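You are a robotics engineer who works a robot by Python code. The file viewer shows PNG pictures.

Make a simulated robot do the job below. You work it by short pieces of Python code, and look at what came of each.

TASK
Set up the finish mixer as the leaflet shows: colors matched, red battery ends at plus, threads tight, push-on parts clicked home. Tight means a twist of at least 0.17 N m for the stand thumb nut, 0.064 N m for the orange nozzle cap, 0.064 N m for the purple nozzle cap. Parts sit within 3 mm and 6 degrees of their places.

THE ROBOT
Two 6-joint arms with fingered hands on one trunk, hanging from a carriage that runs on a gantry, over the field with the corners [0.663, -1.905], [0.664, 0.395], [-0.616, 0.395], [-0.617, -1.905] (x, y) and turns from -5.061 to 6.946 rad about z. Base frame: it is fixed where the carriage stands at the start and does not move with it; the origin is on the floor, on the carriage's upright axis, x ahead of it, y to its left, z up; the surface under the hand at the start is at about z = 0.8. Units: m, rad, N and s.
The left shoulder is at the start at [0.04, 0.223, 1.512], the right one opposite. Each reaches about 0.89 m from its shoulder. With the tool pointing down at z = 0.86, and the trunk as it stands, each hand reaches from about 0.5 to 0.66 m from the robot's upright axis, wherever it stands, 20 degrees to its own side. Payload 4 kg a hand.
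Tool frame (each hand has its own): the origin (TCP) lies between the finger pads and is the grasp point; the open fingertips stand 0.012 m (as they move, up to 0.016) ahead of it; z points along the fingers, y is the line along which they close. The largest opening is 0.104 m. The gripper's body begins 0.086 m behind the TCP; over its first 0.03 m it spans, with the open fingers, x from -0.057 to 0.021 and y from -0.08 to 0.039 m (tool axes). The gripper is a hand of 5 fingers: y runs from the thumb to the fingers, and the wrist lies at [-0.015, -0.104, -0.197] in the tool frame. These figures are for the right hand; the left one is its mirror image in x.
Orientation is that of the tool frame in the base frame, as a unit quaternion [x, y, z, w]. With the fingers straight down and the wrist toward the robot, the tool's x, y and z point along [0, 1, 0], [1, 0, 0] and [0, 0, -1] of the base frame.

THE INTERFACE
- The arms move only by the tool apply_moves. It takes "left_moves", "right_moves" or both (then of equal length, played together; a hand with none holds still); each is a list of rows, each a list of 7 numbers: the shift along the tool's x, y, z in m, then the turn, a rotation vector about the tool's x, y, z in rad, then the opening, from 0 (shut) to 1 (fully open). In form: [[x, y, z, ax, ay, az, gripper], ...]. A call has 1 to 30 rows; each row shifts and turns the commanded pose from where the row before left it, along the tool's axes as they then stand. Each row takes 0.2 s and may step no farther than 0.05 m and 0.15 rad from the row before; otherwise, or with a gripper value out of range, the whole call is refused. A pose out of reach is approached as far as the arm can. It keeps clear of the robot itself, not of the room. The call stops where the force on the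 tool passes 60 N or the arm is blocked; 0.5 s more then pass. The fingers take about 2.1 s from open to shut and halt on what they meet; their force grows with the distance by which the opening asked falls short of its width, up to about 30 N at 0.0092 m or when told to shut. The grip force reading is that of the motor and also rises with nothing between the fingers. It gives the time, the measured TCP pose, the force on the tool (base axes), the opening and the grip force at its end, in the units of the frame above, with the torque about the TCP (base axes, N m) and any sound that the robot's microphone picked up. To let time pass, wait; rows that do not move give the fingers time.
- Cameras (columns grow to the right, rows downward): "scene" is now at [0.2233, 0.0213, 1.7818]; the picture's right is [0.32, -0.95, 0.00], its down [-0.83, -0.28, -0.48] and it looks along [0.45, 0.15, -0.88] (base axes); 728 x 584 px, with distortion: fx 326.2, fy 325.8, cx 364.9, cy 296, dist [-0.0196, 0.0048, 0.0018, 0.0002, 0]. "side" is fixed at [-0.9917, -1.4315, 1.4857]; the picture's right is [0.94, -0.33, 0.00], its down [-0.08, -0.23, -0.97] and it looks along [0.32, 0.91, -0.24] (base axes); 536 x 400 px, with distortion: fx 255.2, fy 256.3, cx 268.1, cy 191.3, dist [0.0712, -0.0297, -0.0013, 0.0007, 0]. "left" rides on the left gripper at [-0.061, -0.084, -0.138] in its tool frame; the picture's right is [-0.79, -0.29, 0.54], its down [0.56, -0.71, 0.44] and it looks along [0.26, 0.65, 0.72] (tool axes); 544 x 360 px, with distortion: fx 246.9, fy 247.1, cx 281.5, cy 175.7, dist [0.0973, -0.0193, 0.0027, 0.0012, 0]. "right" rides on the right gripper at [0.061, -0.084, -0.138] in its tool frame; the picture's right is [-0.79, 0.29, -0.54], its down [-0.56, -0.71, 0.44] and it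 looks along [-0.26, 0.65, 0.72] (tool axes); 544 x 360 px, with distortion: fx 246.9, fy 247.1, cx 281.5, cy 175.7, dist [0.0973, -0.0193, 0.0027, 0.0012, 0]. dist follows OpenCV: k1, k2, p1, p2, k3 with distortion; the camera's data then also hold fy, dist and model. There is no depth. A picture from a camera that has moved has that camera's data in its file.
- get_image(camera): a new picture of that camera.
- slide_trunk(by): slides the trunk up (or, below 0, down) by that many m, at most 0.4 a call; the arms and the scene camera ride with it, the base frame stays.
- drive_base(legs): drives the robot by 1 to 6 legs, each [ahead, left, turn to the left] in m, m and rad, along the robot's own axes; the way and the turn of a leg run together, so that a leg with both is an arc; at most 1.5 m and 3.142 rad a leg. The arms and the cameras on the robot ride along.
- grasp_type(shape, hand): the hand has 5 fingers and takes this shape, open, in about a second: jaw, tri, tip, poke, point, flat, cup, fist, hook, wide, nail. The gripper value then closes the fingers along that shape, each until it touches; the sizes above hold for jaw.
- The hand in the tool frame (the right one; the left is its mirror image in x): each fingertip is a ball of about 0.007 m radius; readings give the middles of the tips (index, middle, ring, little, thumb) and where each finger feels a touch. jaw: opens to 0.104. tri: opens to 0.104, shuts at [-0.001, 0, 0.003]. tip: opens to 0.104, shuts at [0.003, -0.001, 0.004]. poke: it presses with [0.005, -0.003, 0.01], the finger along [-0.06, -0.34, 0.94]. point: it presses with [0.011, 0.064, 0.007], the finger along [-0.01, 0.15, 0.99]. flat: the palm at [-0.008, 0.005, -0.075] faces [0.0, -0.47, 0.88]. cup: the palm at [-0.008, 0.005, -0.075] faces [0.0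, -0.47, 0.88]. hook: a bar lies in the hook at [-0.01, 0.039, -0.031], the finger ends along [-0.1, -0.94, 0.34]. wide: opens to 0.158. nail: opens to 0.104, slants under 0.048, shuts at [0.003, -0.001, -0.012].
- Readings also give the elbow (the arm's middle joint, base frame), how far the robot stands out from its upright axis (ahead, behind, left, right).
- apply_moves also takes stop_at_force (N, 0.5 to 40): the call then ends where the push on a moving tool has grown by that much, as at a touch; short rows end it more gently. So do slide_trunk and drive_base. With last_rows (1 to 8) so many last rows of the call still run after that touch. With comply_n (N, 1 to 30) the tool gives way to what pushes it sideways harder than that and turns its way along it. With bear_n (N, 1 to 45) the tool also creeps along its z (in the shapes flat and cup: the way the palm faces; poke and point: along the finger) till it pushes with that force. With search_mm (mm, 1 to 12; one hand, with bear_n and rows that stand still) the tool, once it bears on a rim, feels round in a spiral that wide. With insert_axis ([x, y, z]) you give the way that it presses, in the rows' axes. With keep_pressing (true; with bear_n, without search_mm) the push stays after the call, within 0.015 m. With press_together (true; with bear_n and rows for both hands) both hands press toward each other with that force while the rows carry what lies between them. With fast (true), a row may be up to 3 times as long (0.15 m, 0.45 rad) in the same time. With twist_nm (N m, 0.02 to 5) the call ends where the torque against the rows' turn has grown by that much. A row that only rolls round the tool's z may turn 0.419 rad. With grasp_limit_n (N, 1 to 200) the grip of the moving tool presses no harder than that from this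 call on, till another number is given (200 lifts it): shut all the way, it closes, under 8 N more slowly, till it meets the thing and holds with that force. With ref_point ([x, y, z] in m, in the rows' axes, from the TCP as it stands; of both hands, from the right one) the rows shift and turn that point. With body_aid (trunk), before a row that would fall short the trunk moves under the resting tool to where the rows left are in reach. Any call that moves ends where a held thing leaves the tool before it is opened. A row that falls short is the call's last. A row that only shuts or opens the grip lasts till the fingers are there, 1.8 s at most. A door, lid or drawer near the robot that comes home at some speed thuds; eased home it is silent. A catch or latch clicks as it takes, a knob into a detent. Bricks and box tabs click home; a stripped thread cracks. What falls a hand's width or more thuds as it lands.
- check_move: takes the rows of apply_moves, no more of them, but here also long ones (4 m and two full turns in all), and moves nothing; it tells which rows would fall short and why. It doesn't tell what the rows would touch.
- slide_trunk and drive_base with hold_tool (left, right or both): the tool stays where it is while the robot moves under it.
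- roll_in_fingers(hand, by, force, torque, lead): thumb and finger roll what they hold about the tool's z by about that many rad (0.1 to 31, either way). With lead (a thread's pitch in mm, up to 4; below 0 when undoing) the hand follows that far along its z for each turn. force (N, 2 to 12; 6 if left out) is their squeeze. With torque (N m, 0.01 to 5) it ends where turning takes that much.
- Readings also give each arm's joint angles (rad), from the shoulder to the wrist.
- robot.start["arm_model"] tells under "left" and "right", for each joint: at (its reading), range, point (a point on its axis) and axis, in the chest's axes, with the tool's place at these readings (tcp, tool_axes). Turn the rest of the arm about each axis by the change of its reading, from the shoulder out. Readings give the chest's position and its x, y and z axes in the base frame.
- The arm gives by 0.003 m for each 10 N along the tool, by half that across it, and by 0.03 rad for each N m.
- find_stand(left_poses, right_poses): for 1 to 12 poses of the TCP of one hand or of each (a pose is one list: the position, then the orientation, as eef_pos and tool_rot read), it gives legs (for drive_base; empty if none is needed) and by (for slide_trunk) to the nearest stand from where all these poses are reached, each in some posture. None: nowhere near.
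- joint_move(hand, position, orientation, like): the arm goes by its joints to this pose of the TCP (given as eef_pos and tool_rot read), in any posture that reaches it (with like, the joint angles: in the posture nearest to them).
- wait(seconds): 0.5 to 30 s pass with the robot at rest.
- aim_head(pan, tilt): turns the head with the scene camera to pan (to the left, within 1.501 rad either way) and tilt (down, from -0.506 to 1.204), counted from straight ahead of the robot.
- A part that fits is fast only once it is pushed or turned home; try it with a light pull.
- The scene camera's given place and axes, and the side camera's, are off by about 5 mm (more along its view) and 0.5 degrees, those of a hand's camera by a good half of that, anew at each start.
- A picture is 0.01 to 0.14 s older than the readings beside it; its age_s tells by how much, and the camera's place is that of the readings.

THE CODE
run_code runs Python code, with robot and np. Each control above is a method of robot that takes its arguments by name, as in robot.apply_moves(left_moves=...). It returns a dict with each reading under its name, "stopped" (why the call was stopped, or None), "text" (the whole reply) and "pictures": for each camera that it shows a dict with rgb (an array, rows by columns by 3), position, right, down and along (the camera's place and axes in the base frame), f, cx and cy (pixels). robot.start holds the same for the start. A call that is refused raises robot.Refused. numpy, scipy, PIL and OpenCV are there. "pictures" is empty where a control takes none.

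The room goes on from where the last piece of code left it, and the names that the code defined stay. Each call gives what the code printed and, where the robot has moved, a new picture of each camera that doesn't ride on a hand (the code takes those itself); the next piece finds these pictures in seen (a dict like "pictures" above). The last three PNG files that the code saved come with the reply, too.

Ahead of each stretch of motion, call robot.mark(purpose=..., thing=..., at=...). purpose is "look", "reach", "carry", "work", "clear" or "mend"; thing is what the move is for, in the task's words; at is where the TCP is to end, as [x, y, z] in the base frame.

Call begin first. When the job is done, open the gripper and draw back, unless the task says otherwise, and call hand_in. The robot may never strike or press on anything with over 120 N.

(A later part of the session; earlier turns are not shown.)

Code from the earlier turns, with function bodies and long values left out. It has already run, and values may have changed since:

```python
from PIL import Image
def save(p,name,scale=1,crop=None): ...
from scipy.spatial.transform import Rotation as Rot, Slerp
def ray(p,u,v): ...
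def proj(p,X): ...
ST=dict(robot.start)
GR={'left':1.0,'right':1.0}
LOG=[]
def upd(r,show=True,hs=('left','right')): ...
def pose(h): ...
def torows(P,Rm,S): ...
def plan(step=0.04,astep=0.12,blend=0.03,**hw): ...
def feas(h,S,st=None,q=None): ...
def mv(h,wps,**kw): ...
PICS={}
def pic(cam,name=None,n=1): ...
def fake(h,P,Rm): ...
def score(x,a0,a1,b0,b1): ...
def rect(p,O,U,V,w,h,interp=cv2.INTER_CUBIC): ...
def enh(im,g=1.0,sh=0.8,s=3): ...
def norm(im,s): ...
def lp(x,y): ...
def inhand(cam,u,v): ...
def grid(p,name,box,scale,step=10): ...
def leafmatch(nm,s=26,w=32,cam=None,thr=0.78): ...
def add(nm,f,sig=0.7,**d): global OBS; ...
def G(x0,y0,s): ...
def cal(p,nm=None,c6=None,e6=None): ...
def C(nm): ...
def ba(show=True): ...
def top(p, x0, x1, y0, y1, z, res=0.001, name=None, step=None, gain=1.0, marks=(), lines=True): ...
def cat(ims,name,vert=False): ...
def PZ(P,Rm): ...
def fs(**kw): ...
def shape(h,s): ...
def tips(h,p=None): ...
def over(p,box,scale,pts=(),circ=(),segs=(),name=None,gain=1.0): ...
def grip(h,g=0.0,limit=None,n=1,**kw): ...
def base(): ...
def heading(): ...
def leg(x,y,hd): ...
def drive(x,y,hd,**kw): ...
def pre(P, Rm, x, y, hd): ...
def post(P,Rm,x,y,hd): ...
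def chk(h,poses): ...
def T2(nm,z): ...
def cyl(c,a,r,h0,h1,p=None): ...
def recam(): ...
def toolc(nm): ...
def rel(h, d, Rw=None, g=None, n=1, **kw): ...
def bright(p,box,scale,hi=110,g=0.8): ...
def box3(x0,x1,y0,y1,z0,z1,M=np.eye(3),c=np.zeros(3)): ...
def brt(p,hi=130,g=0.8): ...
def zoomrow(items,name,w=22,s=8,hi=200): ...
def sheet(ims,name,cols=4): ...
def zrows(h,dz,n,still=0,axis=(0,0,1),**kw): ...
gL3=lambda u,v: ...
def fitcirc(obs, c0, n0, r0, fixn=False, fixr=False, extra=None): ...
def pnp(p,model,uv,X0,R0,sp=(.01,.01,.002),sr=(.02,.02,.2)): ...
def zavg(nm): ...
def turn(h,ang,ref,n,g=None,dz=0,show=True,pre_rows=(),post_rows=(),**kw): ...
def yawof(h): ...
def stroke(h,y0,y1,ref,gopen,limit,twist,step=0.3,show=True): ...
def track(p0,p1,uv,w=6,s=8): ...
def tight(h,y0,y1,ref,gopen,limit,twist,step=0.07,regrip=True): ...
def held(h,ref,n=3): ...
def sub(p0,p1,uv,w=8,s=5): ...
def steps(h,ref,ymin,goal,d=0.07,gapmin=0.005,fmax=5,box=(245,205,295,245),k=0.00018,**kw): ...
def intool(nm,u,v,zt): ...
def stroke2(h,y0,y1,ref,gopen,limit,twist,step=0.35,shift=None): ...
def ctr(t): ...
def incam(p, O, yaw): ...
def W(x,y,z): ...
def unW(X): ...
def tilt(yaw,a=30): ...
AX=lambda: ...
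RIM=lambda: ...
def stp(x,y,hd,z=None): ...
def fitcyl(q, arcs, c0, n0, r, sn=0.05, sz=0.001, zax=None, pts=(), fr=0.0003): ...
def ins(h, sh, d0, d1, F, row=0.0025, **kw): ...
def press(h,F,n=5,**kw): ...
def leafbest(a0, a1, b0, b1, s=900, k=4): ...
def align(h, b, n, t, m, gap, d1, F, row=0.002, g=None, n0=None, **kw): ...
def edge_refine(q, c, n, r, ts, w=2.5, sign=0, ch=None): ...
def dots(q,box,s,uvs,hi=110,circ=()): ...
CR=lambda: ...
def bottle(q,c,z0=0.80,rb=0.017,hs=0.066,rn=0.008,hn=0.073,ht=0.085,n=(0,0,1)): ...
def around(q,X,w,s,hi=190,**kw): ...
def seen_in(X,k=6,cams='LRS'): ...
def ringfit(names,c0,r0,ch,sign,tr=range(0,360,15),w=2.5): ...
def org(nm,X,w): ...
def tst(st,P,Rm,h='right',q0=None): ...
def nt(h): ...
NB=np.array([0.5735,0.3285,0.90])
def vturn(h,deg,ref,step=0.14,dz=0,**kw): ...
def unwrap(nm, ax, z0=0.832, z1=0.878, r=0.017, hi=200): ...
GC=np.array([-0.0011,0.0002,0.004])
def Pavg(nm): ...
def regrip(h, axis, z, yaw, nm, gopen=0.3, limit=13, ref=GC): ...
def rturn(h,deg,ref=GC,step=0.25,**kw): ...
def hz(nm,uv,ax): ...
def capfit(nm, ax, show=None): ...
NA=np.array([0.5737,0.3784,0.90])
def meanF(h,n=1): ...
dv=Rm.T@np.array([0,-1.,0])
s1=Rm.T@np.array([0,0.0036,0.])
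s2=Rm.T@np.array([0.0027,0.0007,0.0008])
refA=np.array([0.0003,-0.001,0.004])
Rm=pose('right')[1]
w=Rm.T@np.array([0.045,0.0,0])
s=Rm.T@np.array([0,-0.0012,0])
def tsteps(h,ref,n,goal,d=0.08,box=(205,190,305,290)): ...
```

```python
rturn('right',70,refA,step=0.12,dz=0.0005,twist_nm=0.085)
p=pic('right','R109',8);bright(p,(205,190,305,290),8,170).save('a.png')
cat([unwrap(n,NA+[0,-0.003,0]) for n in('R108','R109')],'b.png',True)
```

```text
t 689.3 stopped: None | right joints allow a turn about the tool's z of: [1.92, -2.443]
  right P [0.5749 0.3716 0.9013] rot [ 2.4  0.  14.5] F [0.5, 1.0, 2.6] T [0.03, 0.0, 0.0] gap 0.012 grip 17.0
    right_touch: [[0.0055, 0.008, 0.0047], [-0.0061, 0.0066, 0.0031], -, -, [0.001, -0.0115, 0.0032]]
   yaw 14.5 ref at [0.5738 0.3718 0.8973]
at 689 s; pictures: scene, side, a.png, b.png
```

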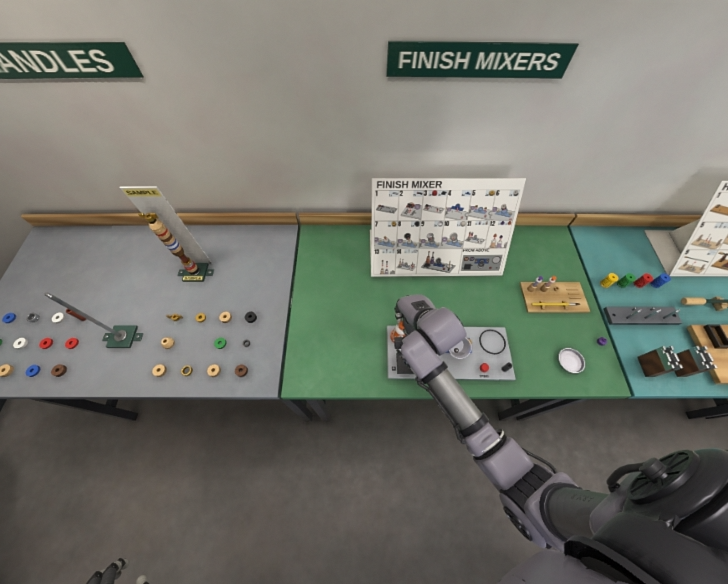

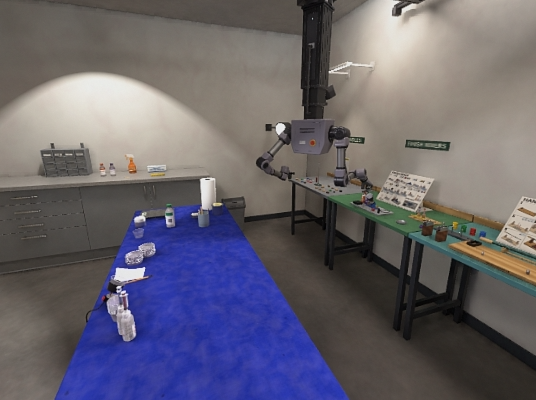

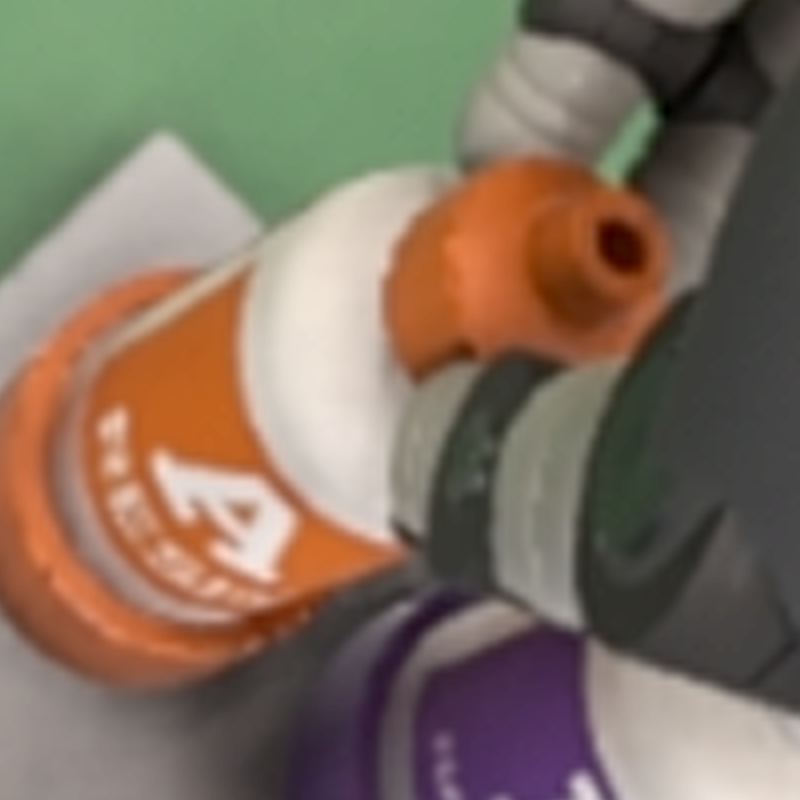

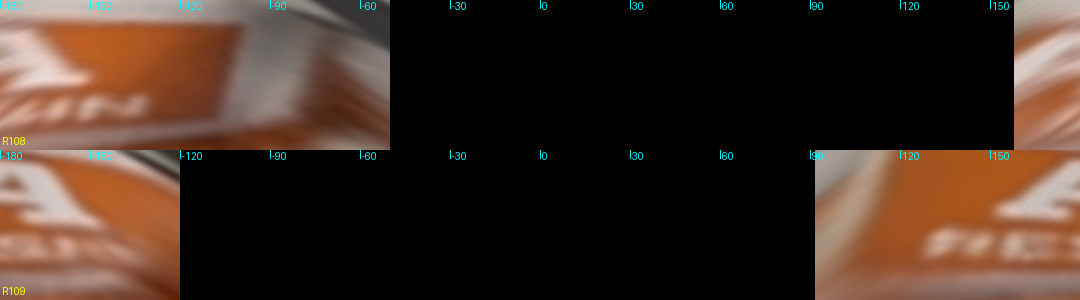

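```python
rturn('right',75,refA,step=0.12,dz=0.0006,twist_nm=0.085)
p=pic('right','R110',8);bright(p,(205,190,305,290),8,170).save('a.png')
cat([unwrap(n,NA+[0,-0.003,0]) for n in('R109','R110')],'b.png',True)
```

```text
t 691.9 stopped: None | right joints allow a turn about the tool's z of: [0.698, -3.665]
  right P [0.573  0.3707 0.9006] rot [  1.9   1.4 -60.6] F [0.1, 1.5, 4.8] T [0.09, 0.01, 0.02] gap 0.0115 grip 16.9
    right_touch: [[0.005, 0.0075, 0.0044], [-0.0063, 0.0068, 0.0032], -, -, [0.0014, -0.0116, 0.003]]
   yaw -60.5 ref at [0.5728 0.3719 0.8966]
at 692 s; pictures: scene, side, a.png, b.png
```

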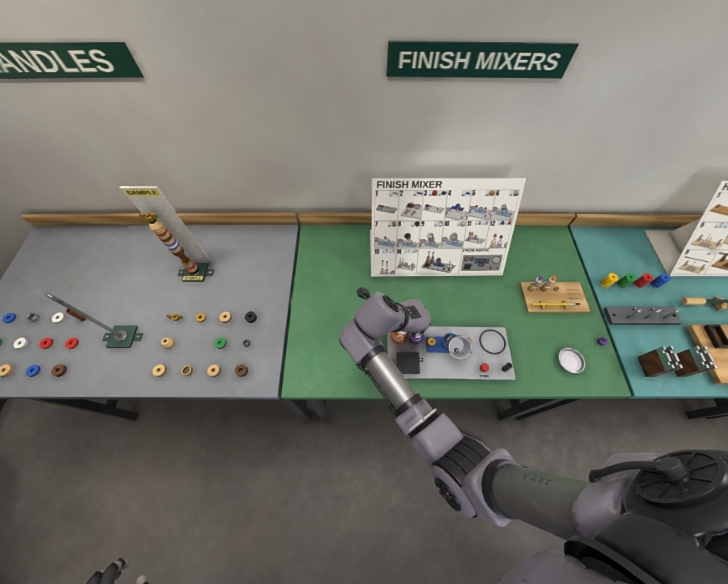

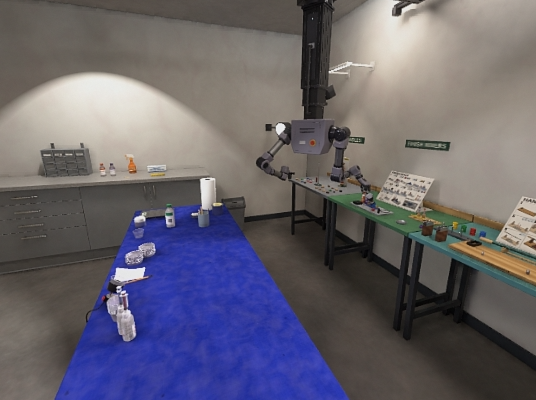

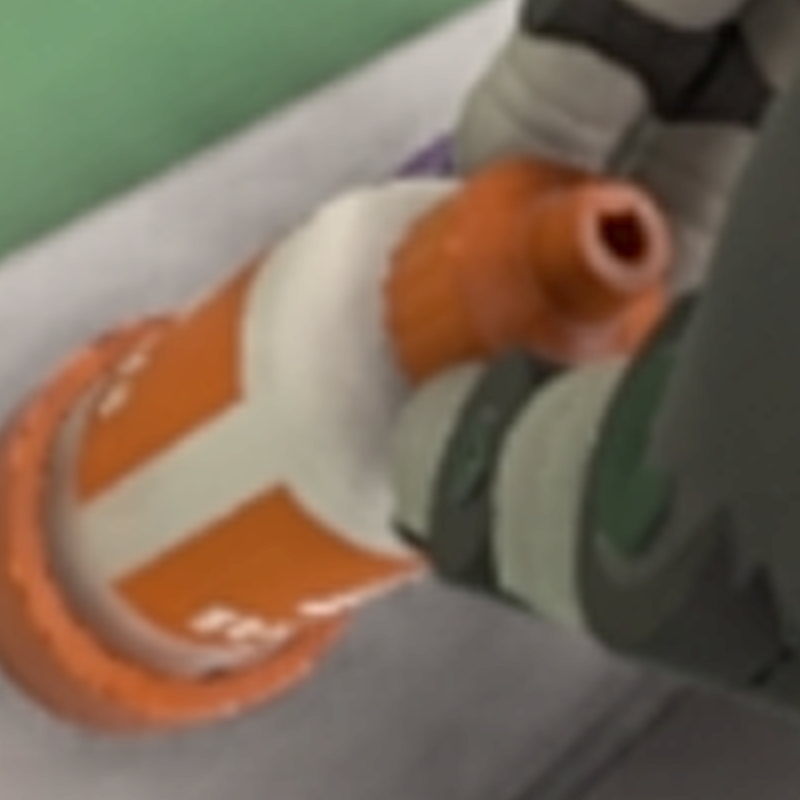

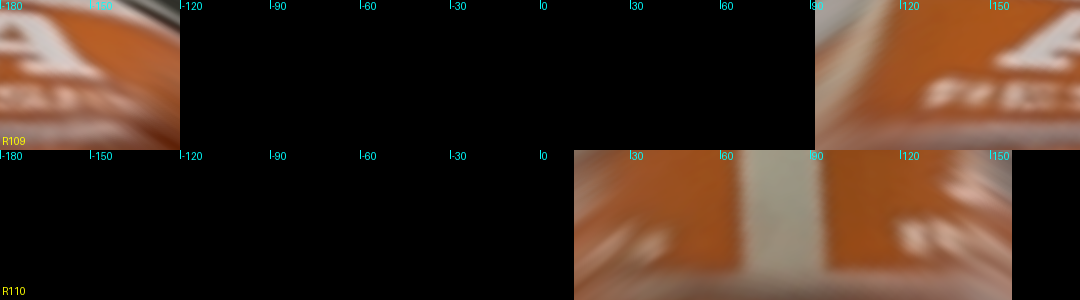

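```python
def capheight(nm,ax,hole,ch,lab=(0.0205,0.0605),tilt0=(0,0),show=False):
    q=C(nm);c=np.array([ax[0],ax[1],0.8145]);n=np.array([tilt0[0],tilt0[1],1.]);n/=np.linalg.norm(n)
    for it in range(3):
        w=4 if it==0 else 2
        t1=edge_refine(q,c+n*lab[1],n,0.017,range(-50,40,6),w,sign=-1,ch=ch);t0=edge_refine(q,c+n*lab[0],n,0.017,range(-50,50,6),w,sign=1,ch=ch)
        def good(ps,h):
            Q=proj(q,np.array([c+n*h+0.017*(np.cos(t)*np.array([1,0,-n[0]])+np.sin(t)*np.array([0,1,-n[1]])) for t in np.linspace(0,6.3,400)]))
            d=np.array([np.sqrt(((Q-p)**2).sum(1).min()) for p in ps]);return [p for p,e in zip(ps,d) if abs(e-np.median(d))<1.0]
        t1,t0=good(t1,lab[1]),good(t0,lab[0])
        import io,contextlib
        with contextlib.redirect_stdout(io.StringIO()): c,n=fitcyl(q,[(lab[1],None,t1),(lab[0],None,t0)],[ax[0],ax[1],0.8145],[0,0,1],0.017,sn=0.1,sz=0.0007,fr=0.0001)
    o,w=ray(q,*hole);M=np.stack([n,-w],1);s=np.linalg.lstsq(M,o-c,rcond=None)[0]
    print(nm,'base',c.round(4),'axis',n.round(3),'nozzle %.4f'%s[0],'miss %.4f'%np.linalg.norm(c+n*s[0]-o-w*s[1]))
    return dots(q,(205,190,305,290),4,t1+t0+[hole],170)
g9=G(205,190,9);g8=G(205,190,8);bl=[0,0,1]
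ims=[capheight('R98',NA,g9(707,258),bl),capheight('R99',NA,g9(700,260),bl),capheight('R101',NA,g9(741,270),bl),capheight('R102',NA,g9(756,265),bl),capheight('R109',NA,g8(620,243),bl,tilt0=(0,-.06)),capheight('R110',NA,g8(623,236),bl,tilt0=(0,-.06))]
sheet(ims,'a.png',3)
```

```text
R98 base [0.5758 0.3785 0.8147] axis [-0.021 -0.006  1.   ] nozzle 0.1023 miss 0.0003
R99 base [0.5732 0.3754 0.8146] axis [0.011 0.026 1.   ] nozzle 0.1014 miss 0.0001
R101 base [0.5725 0.3752 0.8146] axis [0.006 0.024 1.   ] nozzle 0.1002 miss 0.0002
R102 base [0.5733 0.3768 0.8145] axis [0.003 0.026 1.   ] nozzle 0.1000 miss 0.0004
R109 base [0.5761 0.3767 0.8146] axis [-0.013 -0.066  0.998] nozzle 0.0989 miss 0.0000
R110 base [0.5739 0.3741 0.8142] axis [-0.013 -0.027  1.   ] nozzle 0.1024 miss 0.0021
at 692 s; pictures: a.png
```

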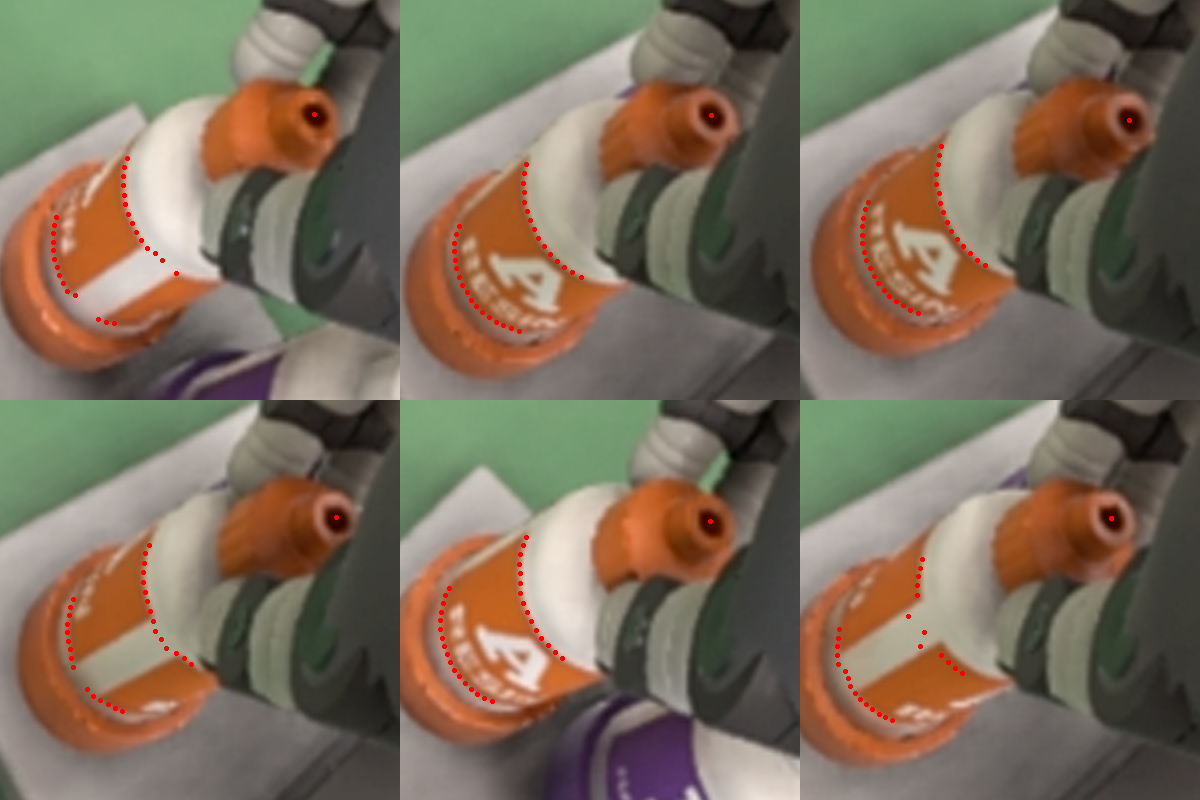

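```python
import inspect
p=pic('right','R111',n=3);s=pic('scene','S32',n=2)
save(bright(p,(0,0,544,360),2,200),'a.png') if False else None
bright(p,(0,0,544,360),2,200).save('a.png')
bright(s,(0,0,728,584),1.5,220).save('b.png') if False else Image.fromarray(s['rgb']).resize((1456,1168)).save('b.png')
print(pose('right'),ST['right_ft_force'],ST['right_finger_gap'],ST['right_grip_force'])
```

```text
(array([0.573 , 0.3707, 0.9006]), array([[ 0.8709,  0.4914, -0.0039],
       [ 0.4911, -0.8702,  0.0383],
       [ 0.0155, -0.0352, -0.9993]])) [0.1, 1.5, 4.8] 0.0115 16.9
at 692 s; pictures: a.png, b.png
```

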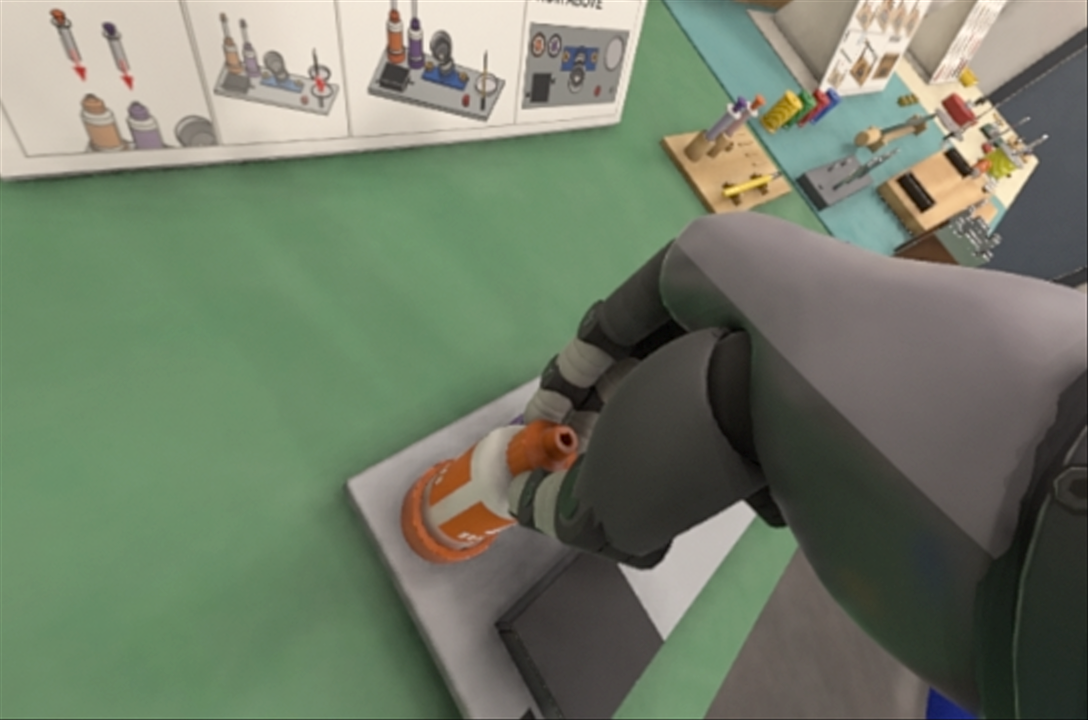

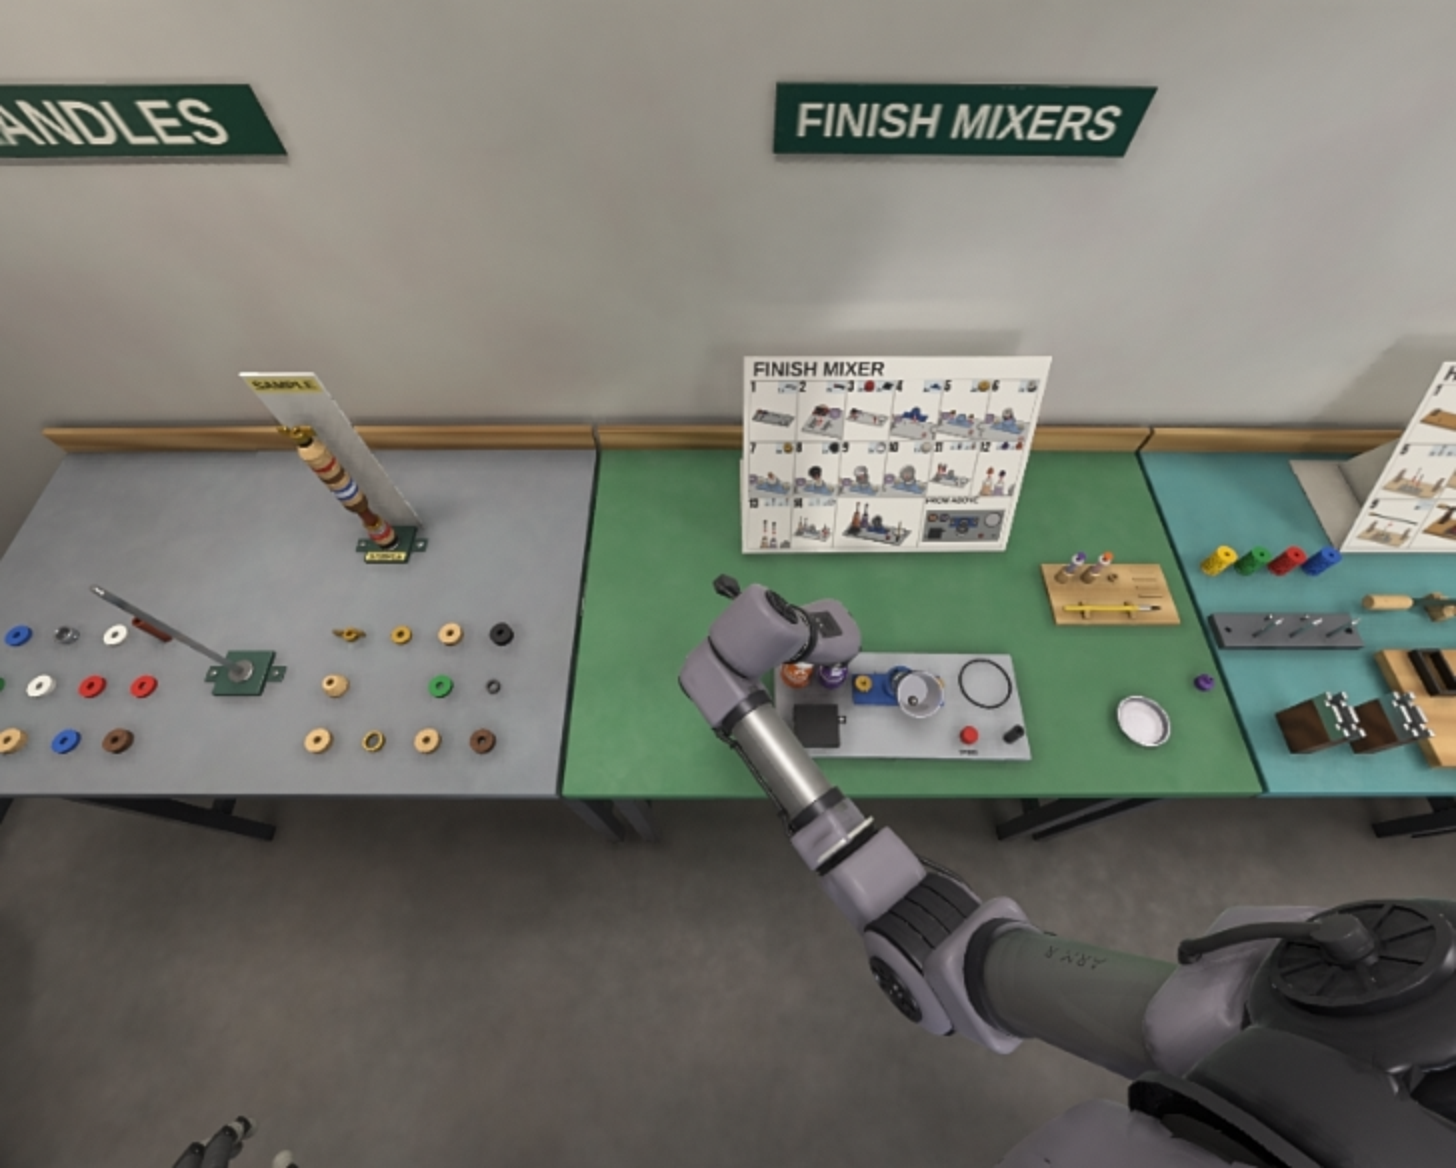

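```python
for l in LOG[-16:]:
    Rm=Rot.from_quat(l['right_tool_rot']).as_matrix()
    print(l['t'],l.get('stopped'),np.round(l['right_eef_pos'],4),'yaw %.1f'%np.degrees(np.arctan2(Rm[1,1],Rm[0,1])),'z',Rm[:,2].round(3),l['right_ft_force'],l['right_wrist_torque'],l['right_finger_gap'],l['right_grip_force'],l.get('right_touch'))
print(refA,GC,NA,NB)
print(ST['right_fingertips'])
print(ST["right joints allow a turn about the tool's z of"])
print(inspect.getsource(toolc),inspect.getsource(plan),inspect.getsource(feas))
```

```text
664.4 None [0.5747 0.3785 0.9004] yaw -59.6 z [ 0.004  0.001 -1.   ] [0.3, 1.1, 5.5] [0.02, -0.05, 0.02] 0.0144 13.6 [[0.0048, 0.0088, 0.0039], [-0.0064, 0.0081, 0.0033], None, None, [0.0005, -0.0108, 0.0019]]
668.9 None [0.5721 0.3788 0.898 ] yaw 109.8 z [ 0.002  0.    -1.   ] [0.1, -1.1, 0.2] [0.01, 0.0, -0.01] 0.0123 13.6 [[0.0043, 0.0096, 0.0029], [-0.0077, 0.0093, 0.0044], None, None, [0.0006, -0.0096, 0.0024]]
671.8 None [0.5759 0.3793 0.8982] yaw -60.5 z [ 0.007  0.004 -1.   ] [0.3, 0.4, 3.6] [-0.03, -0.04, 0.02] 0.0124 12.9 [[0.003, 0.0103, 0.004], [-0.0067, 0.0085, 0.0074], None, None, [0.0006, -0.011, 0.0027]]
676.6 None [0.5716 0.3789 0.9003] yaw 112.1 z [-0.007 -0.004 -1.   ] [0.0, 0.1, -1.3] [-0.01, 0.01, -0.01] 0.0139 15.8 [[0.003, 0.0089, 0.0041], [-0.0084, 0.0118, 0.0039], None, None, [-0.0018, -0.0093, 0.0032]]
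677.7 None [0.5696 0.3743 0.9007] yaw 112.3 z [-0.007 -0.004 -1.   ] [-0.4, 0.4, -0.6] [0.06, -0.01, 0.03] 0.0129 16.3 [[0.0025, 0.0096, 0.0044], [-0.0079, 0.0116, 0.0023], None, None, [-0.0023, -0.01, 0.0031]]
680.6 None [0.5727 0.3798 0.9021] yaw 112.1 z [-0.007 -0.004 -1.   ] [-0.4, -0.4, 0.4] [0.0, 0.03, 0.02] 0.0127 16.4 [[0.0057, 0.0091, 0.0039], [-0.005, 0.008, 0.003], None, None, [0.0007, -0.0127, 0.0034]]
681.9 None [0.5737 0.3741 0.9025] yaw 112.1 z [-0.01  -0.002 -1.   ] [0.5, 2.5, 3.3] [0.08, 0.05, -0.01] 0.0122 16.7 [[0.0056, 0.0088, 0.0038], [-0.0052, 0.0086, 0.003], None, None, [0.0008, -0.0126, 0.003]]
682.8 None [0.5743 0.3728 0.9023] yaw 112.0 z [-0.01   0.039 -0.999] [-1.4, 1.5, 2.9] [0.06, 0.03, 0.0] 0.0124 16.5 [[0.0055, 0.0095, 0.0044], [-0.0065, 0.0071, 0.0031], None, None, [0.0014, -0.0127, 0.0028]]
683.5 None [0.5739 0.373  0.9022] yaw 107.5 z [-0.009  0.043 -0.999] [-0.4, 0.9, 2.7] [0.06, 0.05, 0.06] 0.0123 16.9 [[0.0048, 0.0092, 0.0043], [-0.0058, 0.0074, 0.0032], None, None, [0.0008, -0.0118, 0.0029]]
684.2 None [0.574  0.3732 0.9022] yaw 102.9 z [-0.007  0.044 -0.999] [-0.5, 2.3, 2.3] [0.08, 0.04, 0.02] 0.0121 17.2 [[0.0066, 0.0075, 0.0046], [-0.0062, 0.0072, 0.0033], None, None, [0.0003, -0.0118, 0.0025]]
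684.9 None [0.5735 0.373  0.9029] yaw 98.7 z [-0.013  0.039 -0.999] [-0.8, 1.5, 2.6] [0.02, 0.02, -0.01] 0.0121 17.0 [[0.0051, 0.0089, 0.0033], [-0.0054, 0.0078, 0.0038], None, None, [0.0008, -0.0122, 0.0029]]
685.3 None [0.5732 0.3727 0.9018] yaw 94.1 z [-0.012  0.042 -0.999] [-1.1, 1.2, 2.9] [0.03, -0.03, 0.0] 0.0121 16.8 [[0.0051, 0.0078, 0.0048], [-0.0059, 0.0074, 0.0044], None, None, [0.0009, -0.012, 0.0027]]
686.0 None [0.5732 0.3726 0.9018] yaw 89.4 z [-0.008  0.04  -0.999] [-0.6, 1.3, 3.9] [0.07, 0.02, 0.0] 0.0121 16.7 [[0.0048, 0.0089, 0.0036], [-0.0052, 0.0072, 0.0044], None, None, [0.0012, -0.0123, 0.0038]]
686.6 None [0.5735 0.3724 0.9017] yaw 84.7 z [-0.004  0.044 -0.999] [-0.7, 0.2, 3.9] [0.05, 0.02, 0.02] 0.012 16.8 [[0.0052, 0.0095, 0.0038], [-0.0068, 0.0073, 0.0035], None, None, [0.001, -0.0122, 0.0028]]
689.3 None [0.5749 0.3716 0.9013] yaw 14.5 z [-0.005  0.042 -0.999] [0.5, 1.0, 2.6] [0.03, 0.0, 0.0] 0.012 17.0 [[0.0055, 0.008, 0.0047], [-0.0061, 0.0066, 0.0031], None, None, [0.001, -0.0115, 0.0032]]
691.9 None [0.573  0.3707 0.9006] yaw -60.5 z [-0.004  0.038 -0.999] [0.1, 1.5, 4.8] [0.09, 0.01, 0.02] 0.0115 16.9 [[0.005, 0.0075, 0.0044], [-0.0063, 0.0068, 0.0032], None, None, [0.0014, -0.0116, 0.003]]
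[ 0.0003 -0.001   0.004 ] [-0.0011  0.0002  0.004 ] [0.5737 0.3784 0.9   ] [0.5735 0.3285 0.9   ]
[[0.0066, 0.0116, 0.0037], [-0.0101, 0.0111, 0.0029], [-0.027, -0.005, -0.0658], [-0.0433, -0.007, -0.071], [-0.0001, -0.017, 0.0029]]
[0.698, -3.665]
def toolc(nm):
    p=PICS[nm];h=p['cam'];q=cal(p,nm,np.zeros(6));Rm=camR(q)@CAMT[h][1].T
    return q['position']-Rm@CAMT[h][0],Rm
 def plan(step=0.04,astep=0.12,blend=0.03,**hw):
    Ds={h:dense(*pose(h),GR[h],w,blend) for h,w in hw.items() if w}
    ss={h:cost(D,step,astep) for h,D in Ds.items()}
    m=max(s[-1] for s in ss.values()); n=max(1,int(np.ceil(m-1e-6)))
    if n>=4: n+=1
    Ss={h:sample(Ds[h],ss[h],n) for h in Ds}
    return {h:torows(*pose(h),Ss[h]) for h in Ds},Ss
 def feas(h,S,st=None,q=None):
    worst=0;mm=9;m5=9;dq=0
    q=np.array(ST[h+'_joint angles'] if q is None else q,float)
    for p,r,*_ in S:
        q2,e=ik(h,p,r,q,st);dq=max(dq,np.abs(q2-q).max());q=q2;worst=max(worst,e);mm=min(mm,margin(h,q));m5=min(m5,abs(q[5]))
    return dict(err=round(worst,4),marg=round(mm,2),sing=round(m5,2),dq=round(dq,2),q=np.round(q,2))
at 692 s; pictures: none, as the robot has not moved
```

```python
robot.mark(purpose='reach',thing='orange nozzle cap',at=[0.5737,0.3784,0.901])
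r=regrip('right',NA,0.9012,114,'R111',gopen=0.32,limit=17,ref=refA)
print(ST['right_touch'])
p=pic('right','R112',n=3)
print(Pavg('R112'),toolc('R112')[0])
cat([bright(p,(180,170,330,310),5,170)]).save('a.png') if False else bright(p,(180,170,330,310),6,170).save('a.png')
unwrap('R112',NA).save('b.png')
```

```text
t 697.4 stopped: None | right joints allow a turn about the tool's z of: [3.84, -0.698]
  right P [0.574  0.3801 0.899 ] rot [  0.5   0.3 114. ] F [-0.9, 0.4, 0.0] T [0.02, 0.02, -0.01] gap 0.0122 grip 12.1
    right_mean force: [-0.11, 0.45, 0.28]
    right_touch: [[0.0054, 0.0087, 0.0049], [-0.0061, 0.0079, 0.0035], -, -, [-0.0013, -0.012, 0.0029]]
   yaw 114.0 shift [ 0.0038 -0.0065  0.0003]
[[0.0054, 0.0087, 0.0049], [-0.0061, 0.0079, 0.0035], None, None, [-0.0013, -0.012, 0.0029]]
[0.5732 0.3805 0.8998] [0.5724 0.3808 0.9006]
at 697 s; pictures: scene, side, a.png, b.png
```

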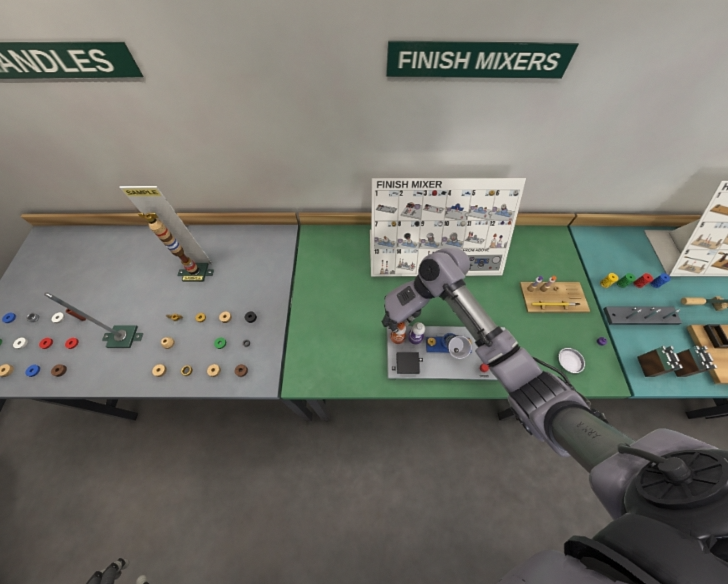

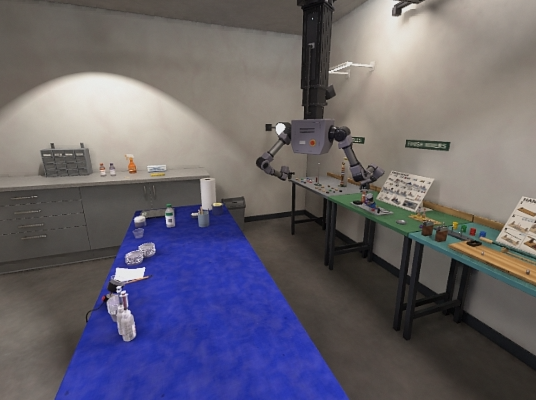

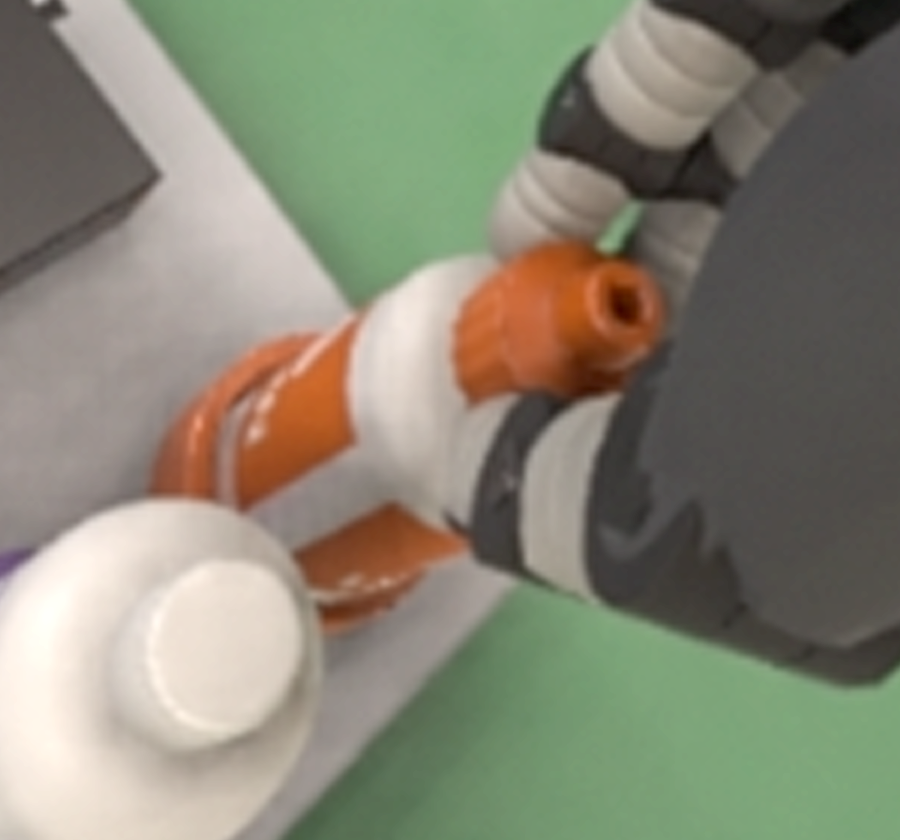

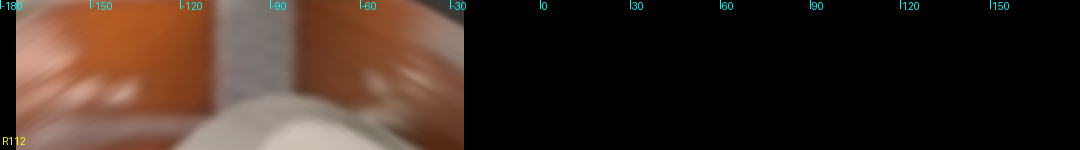

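```python
im=capheight('R112',NA,(283.2,219.0),[0,0,1]);im.save('a.png')
q=C('R112')
for k in ['R104','R105','R106','R107','R108','R109','R110','R111','R112']:
    if k in PICS: print(k,Pavg(k).round(4))
ims=[bright(PICS[k],(205,190,305,290),4,170) for k in ['R106','R107','R108','R109','R110','R112'] if k in PICS]
sheet(ims,'b.png',3)
```

```text
R112 base [0.575  0.3804 0.8144] axis [-0.017  0.009  1.   ] nozzle 0.0970 miss 0.0008
R104 [0.57   0.3748 0.9015]
R105 [0.5724 0.3793 0.9022]
R106 [0.5734 0.3744 0.9024]
R107 [0.5737 0.373  0.9027]
R108 [0.5732 0.3722 0.9022]
R109 [0.5751 0.3713 0.902 ]
R110 [0.5738 0.3697 0.9012]
R111 [0.5738 0.3697 0.9012]
R112 [0.5732 0.3805 0.8998]
at 697 s; pictures: a.png, b.png
```

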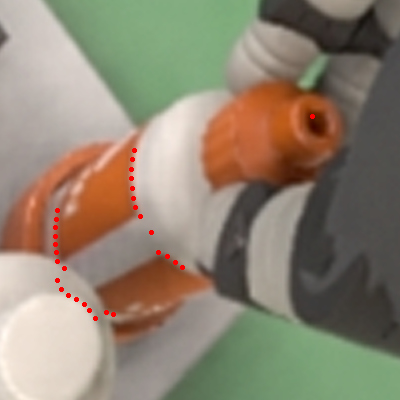

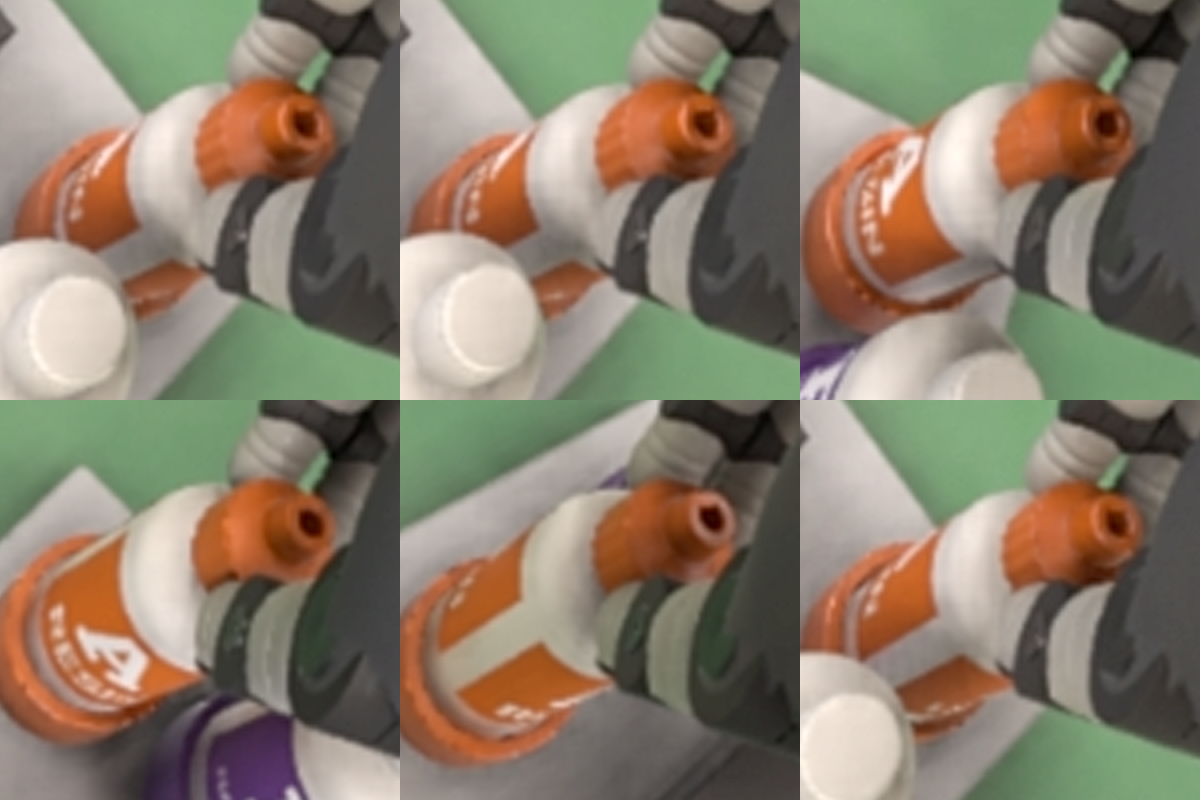

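```python
im=capheight('R112',NA,(283.8,220.6),[0,0,1])
print(ST['right_fingertips'],ST['right_grip_force'])
```

```text
R112 base [0.575  0.3804 0.8144] axis [-0.017  0.009  1.   ] nozzle 0.0967 miss 0.0003
[[0.0071, 0.0121, 0.0054], [-0.0096, 0.0107, 0.0038], [-0.0265, -0.0068, -0.0577], [-0.0418, -0.0085, -0.0653], [-0.0001, -0.017, 0.0029]] 12.1
at 697 s; pictures: none, as the robot has not moved
```

```python
def wedge(h,ref,dy,ang,dz=0.0005,n=3,**kw):
    # shift the ref point by dy (base y) and lean the hand with the bottle
    P,Rm=pose(h);sh=Rm.T@np.array([0,dy,-dz])/n;w=Rm.T@np.array([ang,0,0])/n
    rows=[[*map(float,sh),*map(float,w),GR[h]]]*n
    r=upd(robot.apply_moves(**{h+'_moves':rows},ref_point=[float(x) for x in ref],**kw),hs=(h,))
    P,Rm=pose(h);print('   ref',(P+Rm@ref).round(4),'z',Rm[:,2].round(3));return r
robot.mark(purpose='work',thing='orange nozzle cap',at=[0.5737,0.372,0.900])
r=wedge('right',refA,-0.008,0.040,stop_at_force=4.0,grasp_limit_n=18)
print(meanF('right'),ST['right_grip_force'],ST['right_touch'])
p=pic('right','R113',n=2);bright(p,(180,170,330,310),5,170).save('a.png')
```

```text
t 698.5 stopped: None | right joints allow a turn about the tool's z of: [3.84, -0.698]
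  right P [0.5729 0.3725 0.8999] rot [  2.1  -2.3 114.1] F [-0.4, 1.5, 2.2] T [0.09, 0.06, -0.02] gap 0.0105 grip 17.8
    right_touch: [[0.0036, 0.0079, 0.0056], [-0.0074, 0.0077, 0.0042], -, -, [-0.0016, -0.0125, 0.0031]]
   ref [0.573  0.3716 0.8959] z [-0.008  0.045 -0.999]
(array([-1.07,  1.89,  3.14]), array([0.07, 0.01, 0.03])) 17.8 [[0.0045, 0.0081, 0.0046], [-0.0076, 0.0073, 0.0037], None, None, [-0.0021, -0.0116, 0.0031]]
at 699 s; pictures: scene, side, a.png
```

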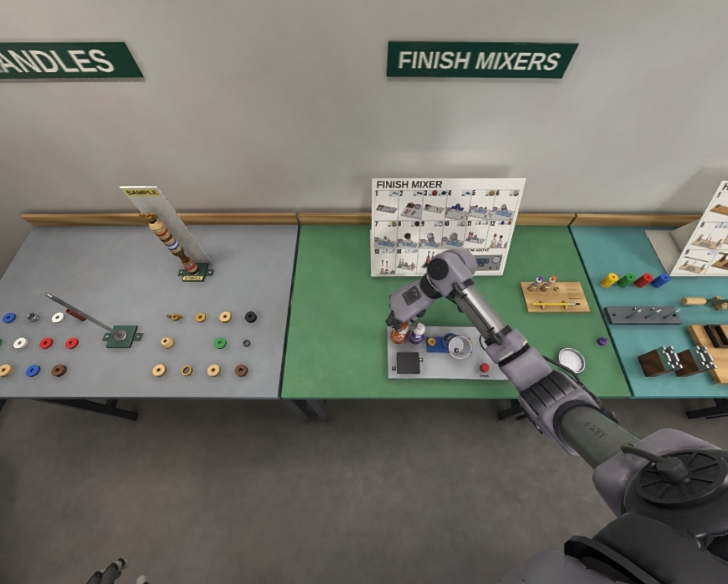

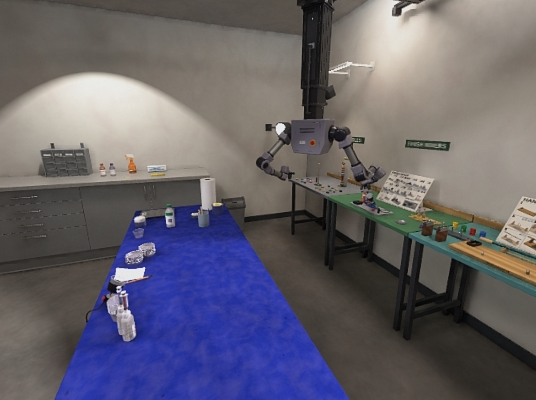

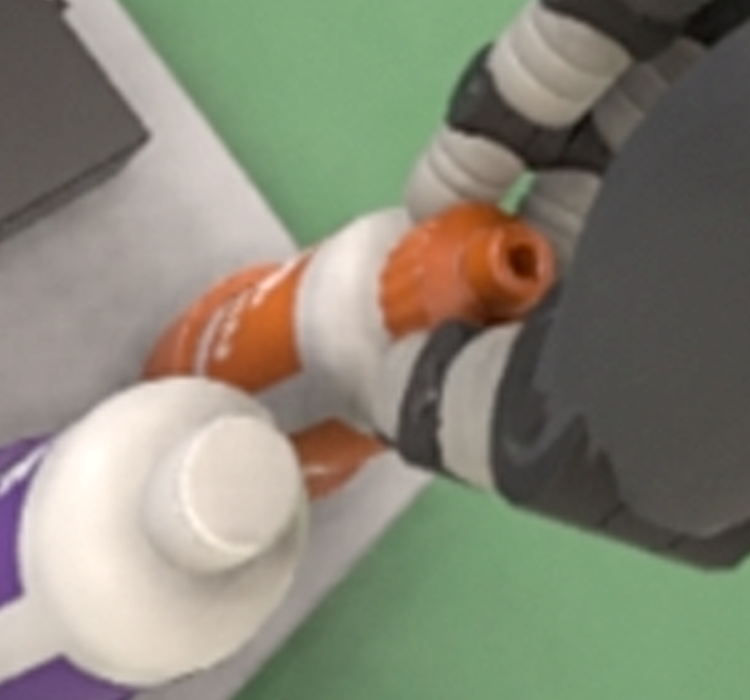

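```python
r=rturn('right',75,refA,step=0.1,dz=0.0005,twist_nm=0.09)
held('right',refA,3)
p=pic('right','R114',n=2);bright(p,(180,170,330,310),5,170).save('a.png');unwrap('R114',(0.5737,0.376)).save('b.png')
```

```text
t 702.2 stopped: None | right joints allow a turn about the tool's z of: [2.443, -1.92]
  right P [0.5742 0.3716 0.899 ] rot [ 2.4 -0.9 39.4] F [0.0, 1.3, 1.6] T [0.08, -0.01, 0.0] gap 0.0102 grip 18.0
    right_touch: [[0.0047, 0.0075, 0.0058], [-0.0065, 0.0077, 0.0031], -, -, [-0.0009, -0.0116, 0.0029]]
   yaw 39.4 ref at [0.5732 0.3714 0.895 ]
twist held [0.031 0.021 0.052] mean 0.035 yaw 39.4 [[0.0045, 0.0078, 0.0052], [-0.0072, 0.0067, 0.0032], None, None, [-0.0008, -0.0124, 0.0032]]
at 704 s; pictures: scene, side, a.png, b.png
```

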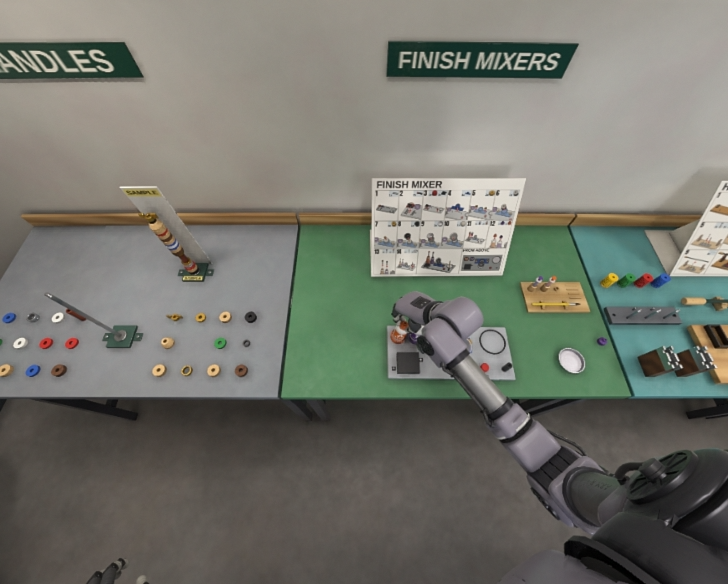

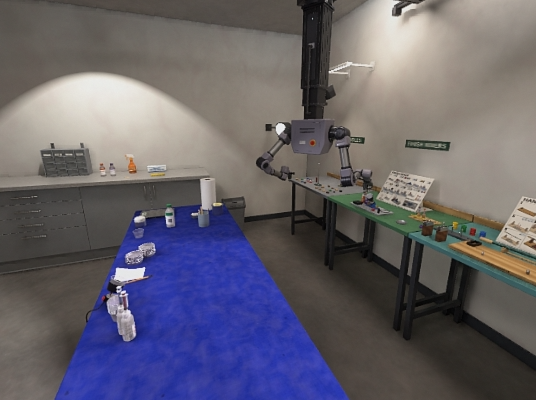

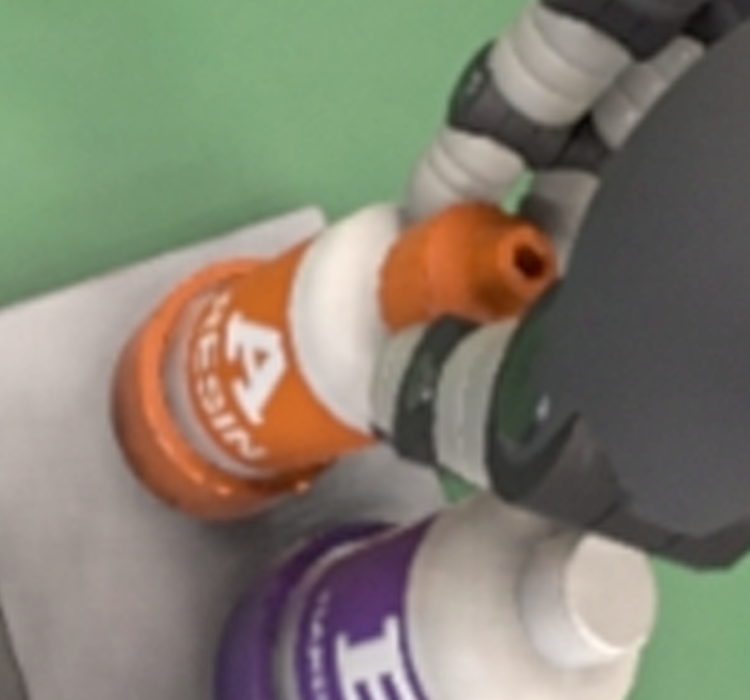

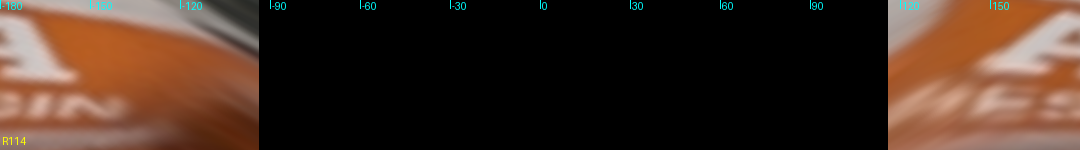

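```python
r=rturn('right',50,refA,step=0.1,dz=0.001,twist_nm=0.08)
held('right',refA,3);print(ST['right_mean force'])
p=pic('right','R115',n=2);bright(p,(180,170,330,310),5,170).save('a.png');unwrap('R115',(0.5737,0.376)).save('b.png')
```

```text
t 705.8 stopped: None | right joints allow a turn about the tool's z of: [1.571, -2.793]
  right P [0.5743 0.3713 0.8985] rot [  2.4   0.5 -11. ] F [0.1, 1.1, 4.2] T [0.02, -0.01, -0.01] gap 0.0092 grip 18.6
    right_touch: [[0.0055, 0.0084, 0.0039], [-0.0067, 0.008, 0.0043], -, -, [-0.0015, -0.0113, 0.0032]]
   yaw -11.0 ref at [0.5734 0.372  0.8945]
twist held [ 0.03  -0.001 -0.009] mean 0.007 yaw -11.0 [[0.0048, 0.0077, 0.0035], [-0.0072, 0.007, 0.0039], None, None, [-0.0002, -0.0119, 0.003]]
[-0.78, 0.46, 4.2]
at 707 s; pictures: scene, side, a.png, b.png
```

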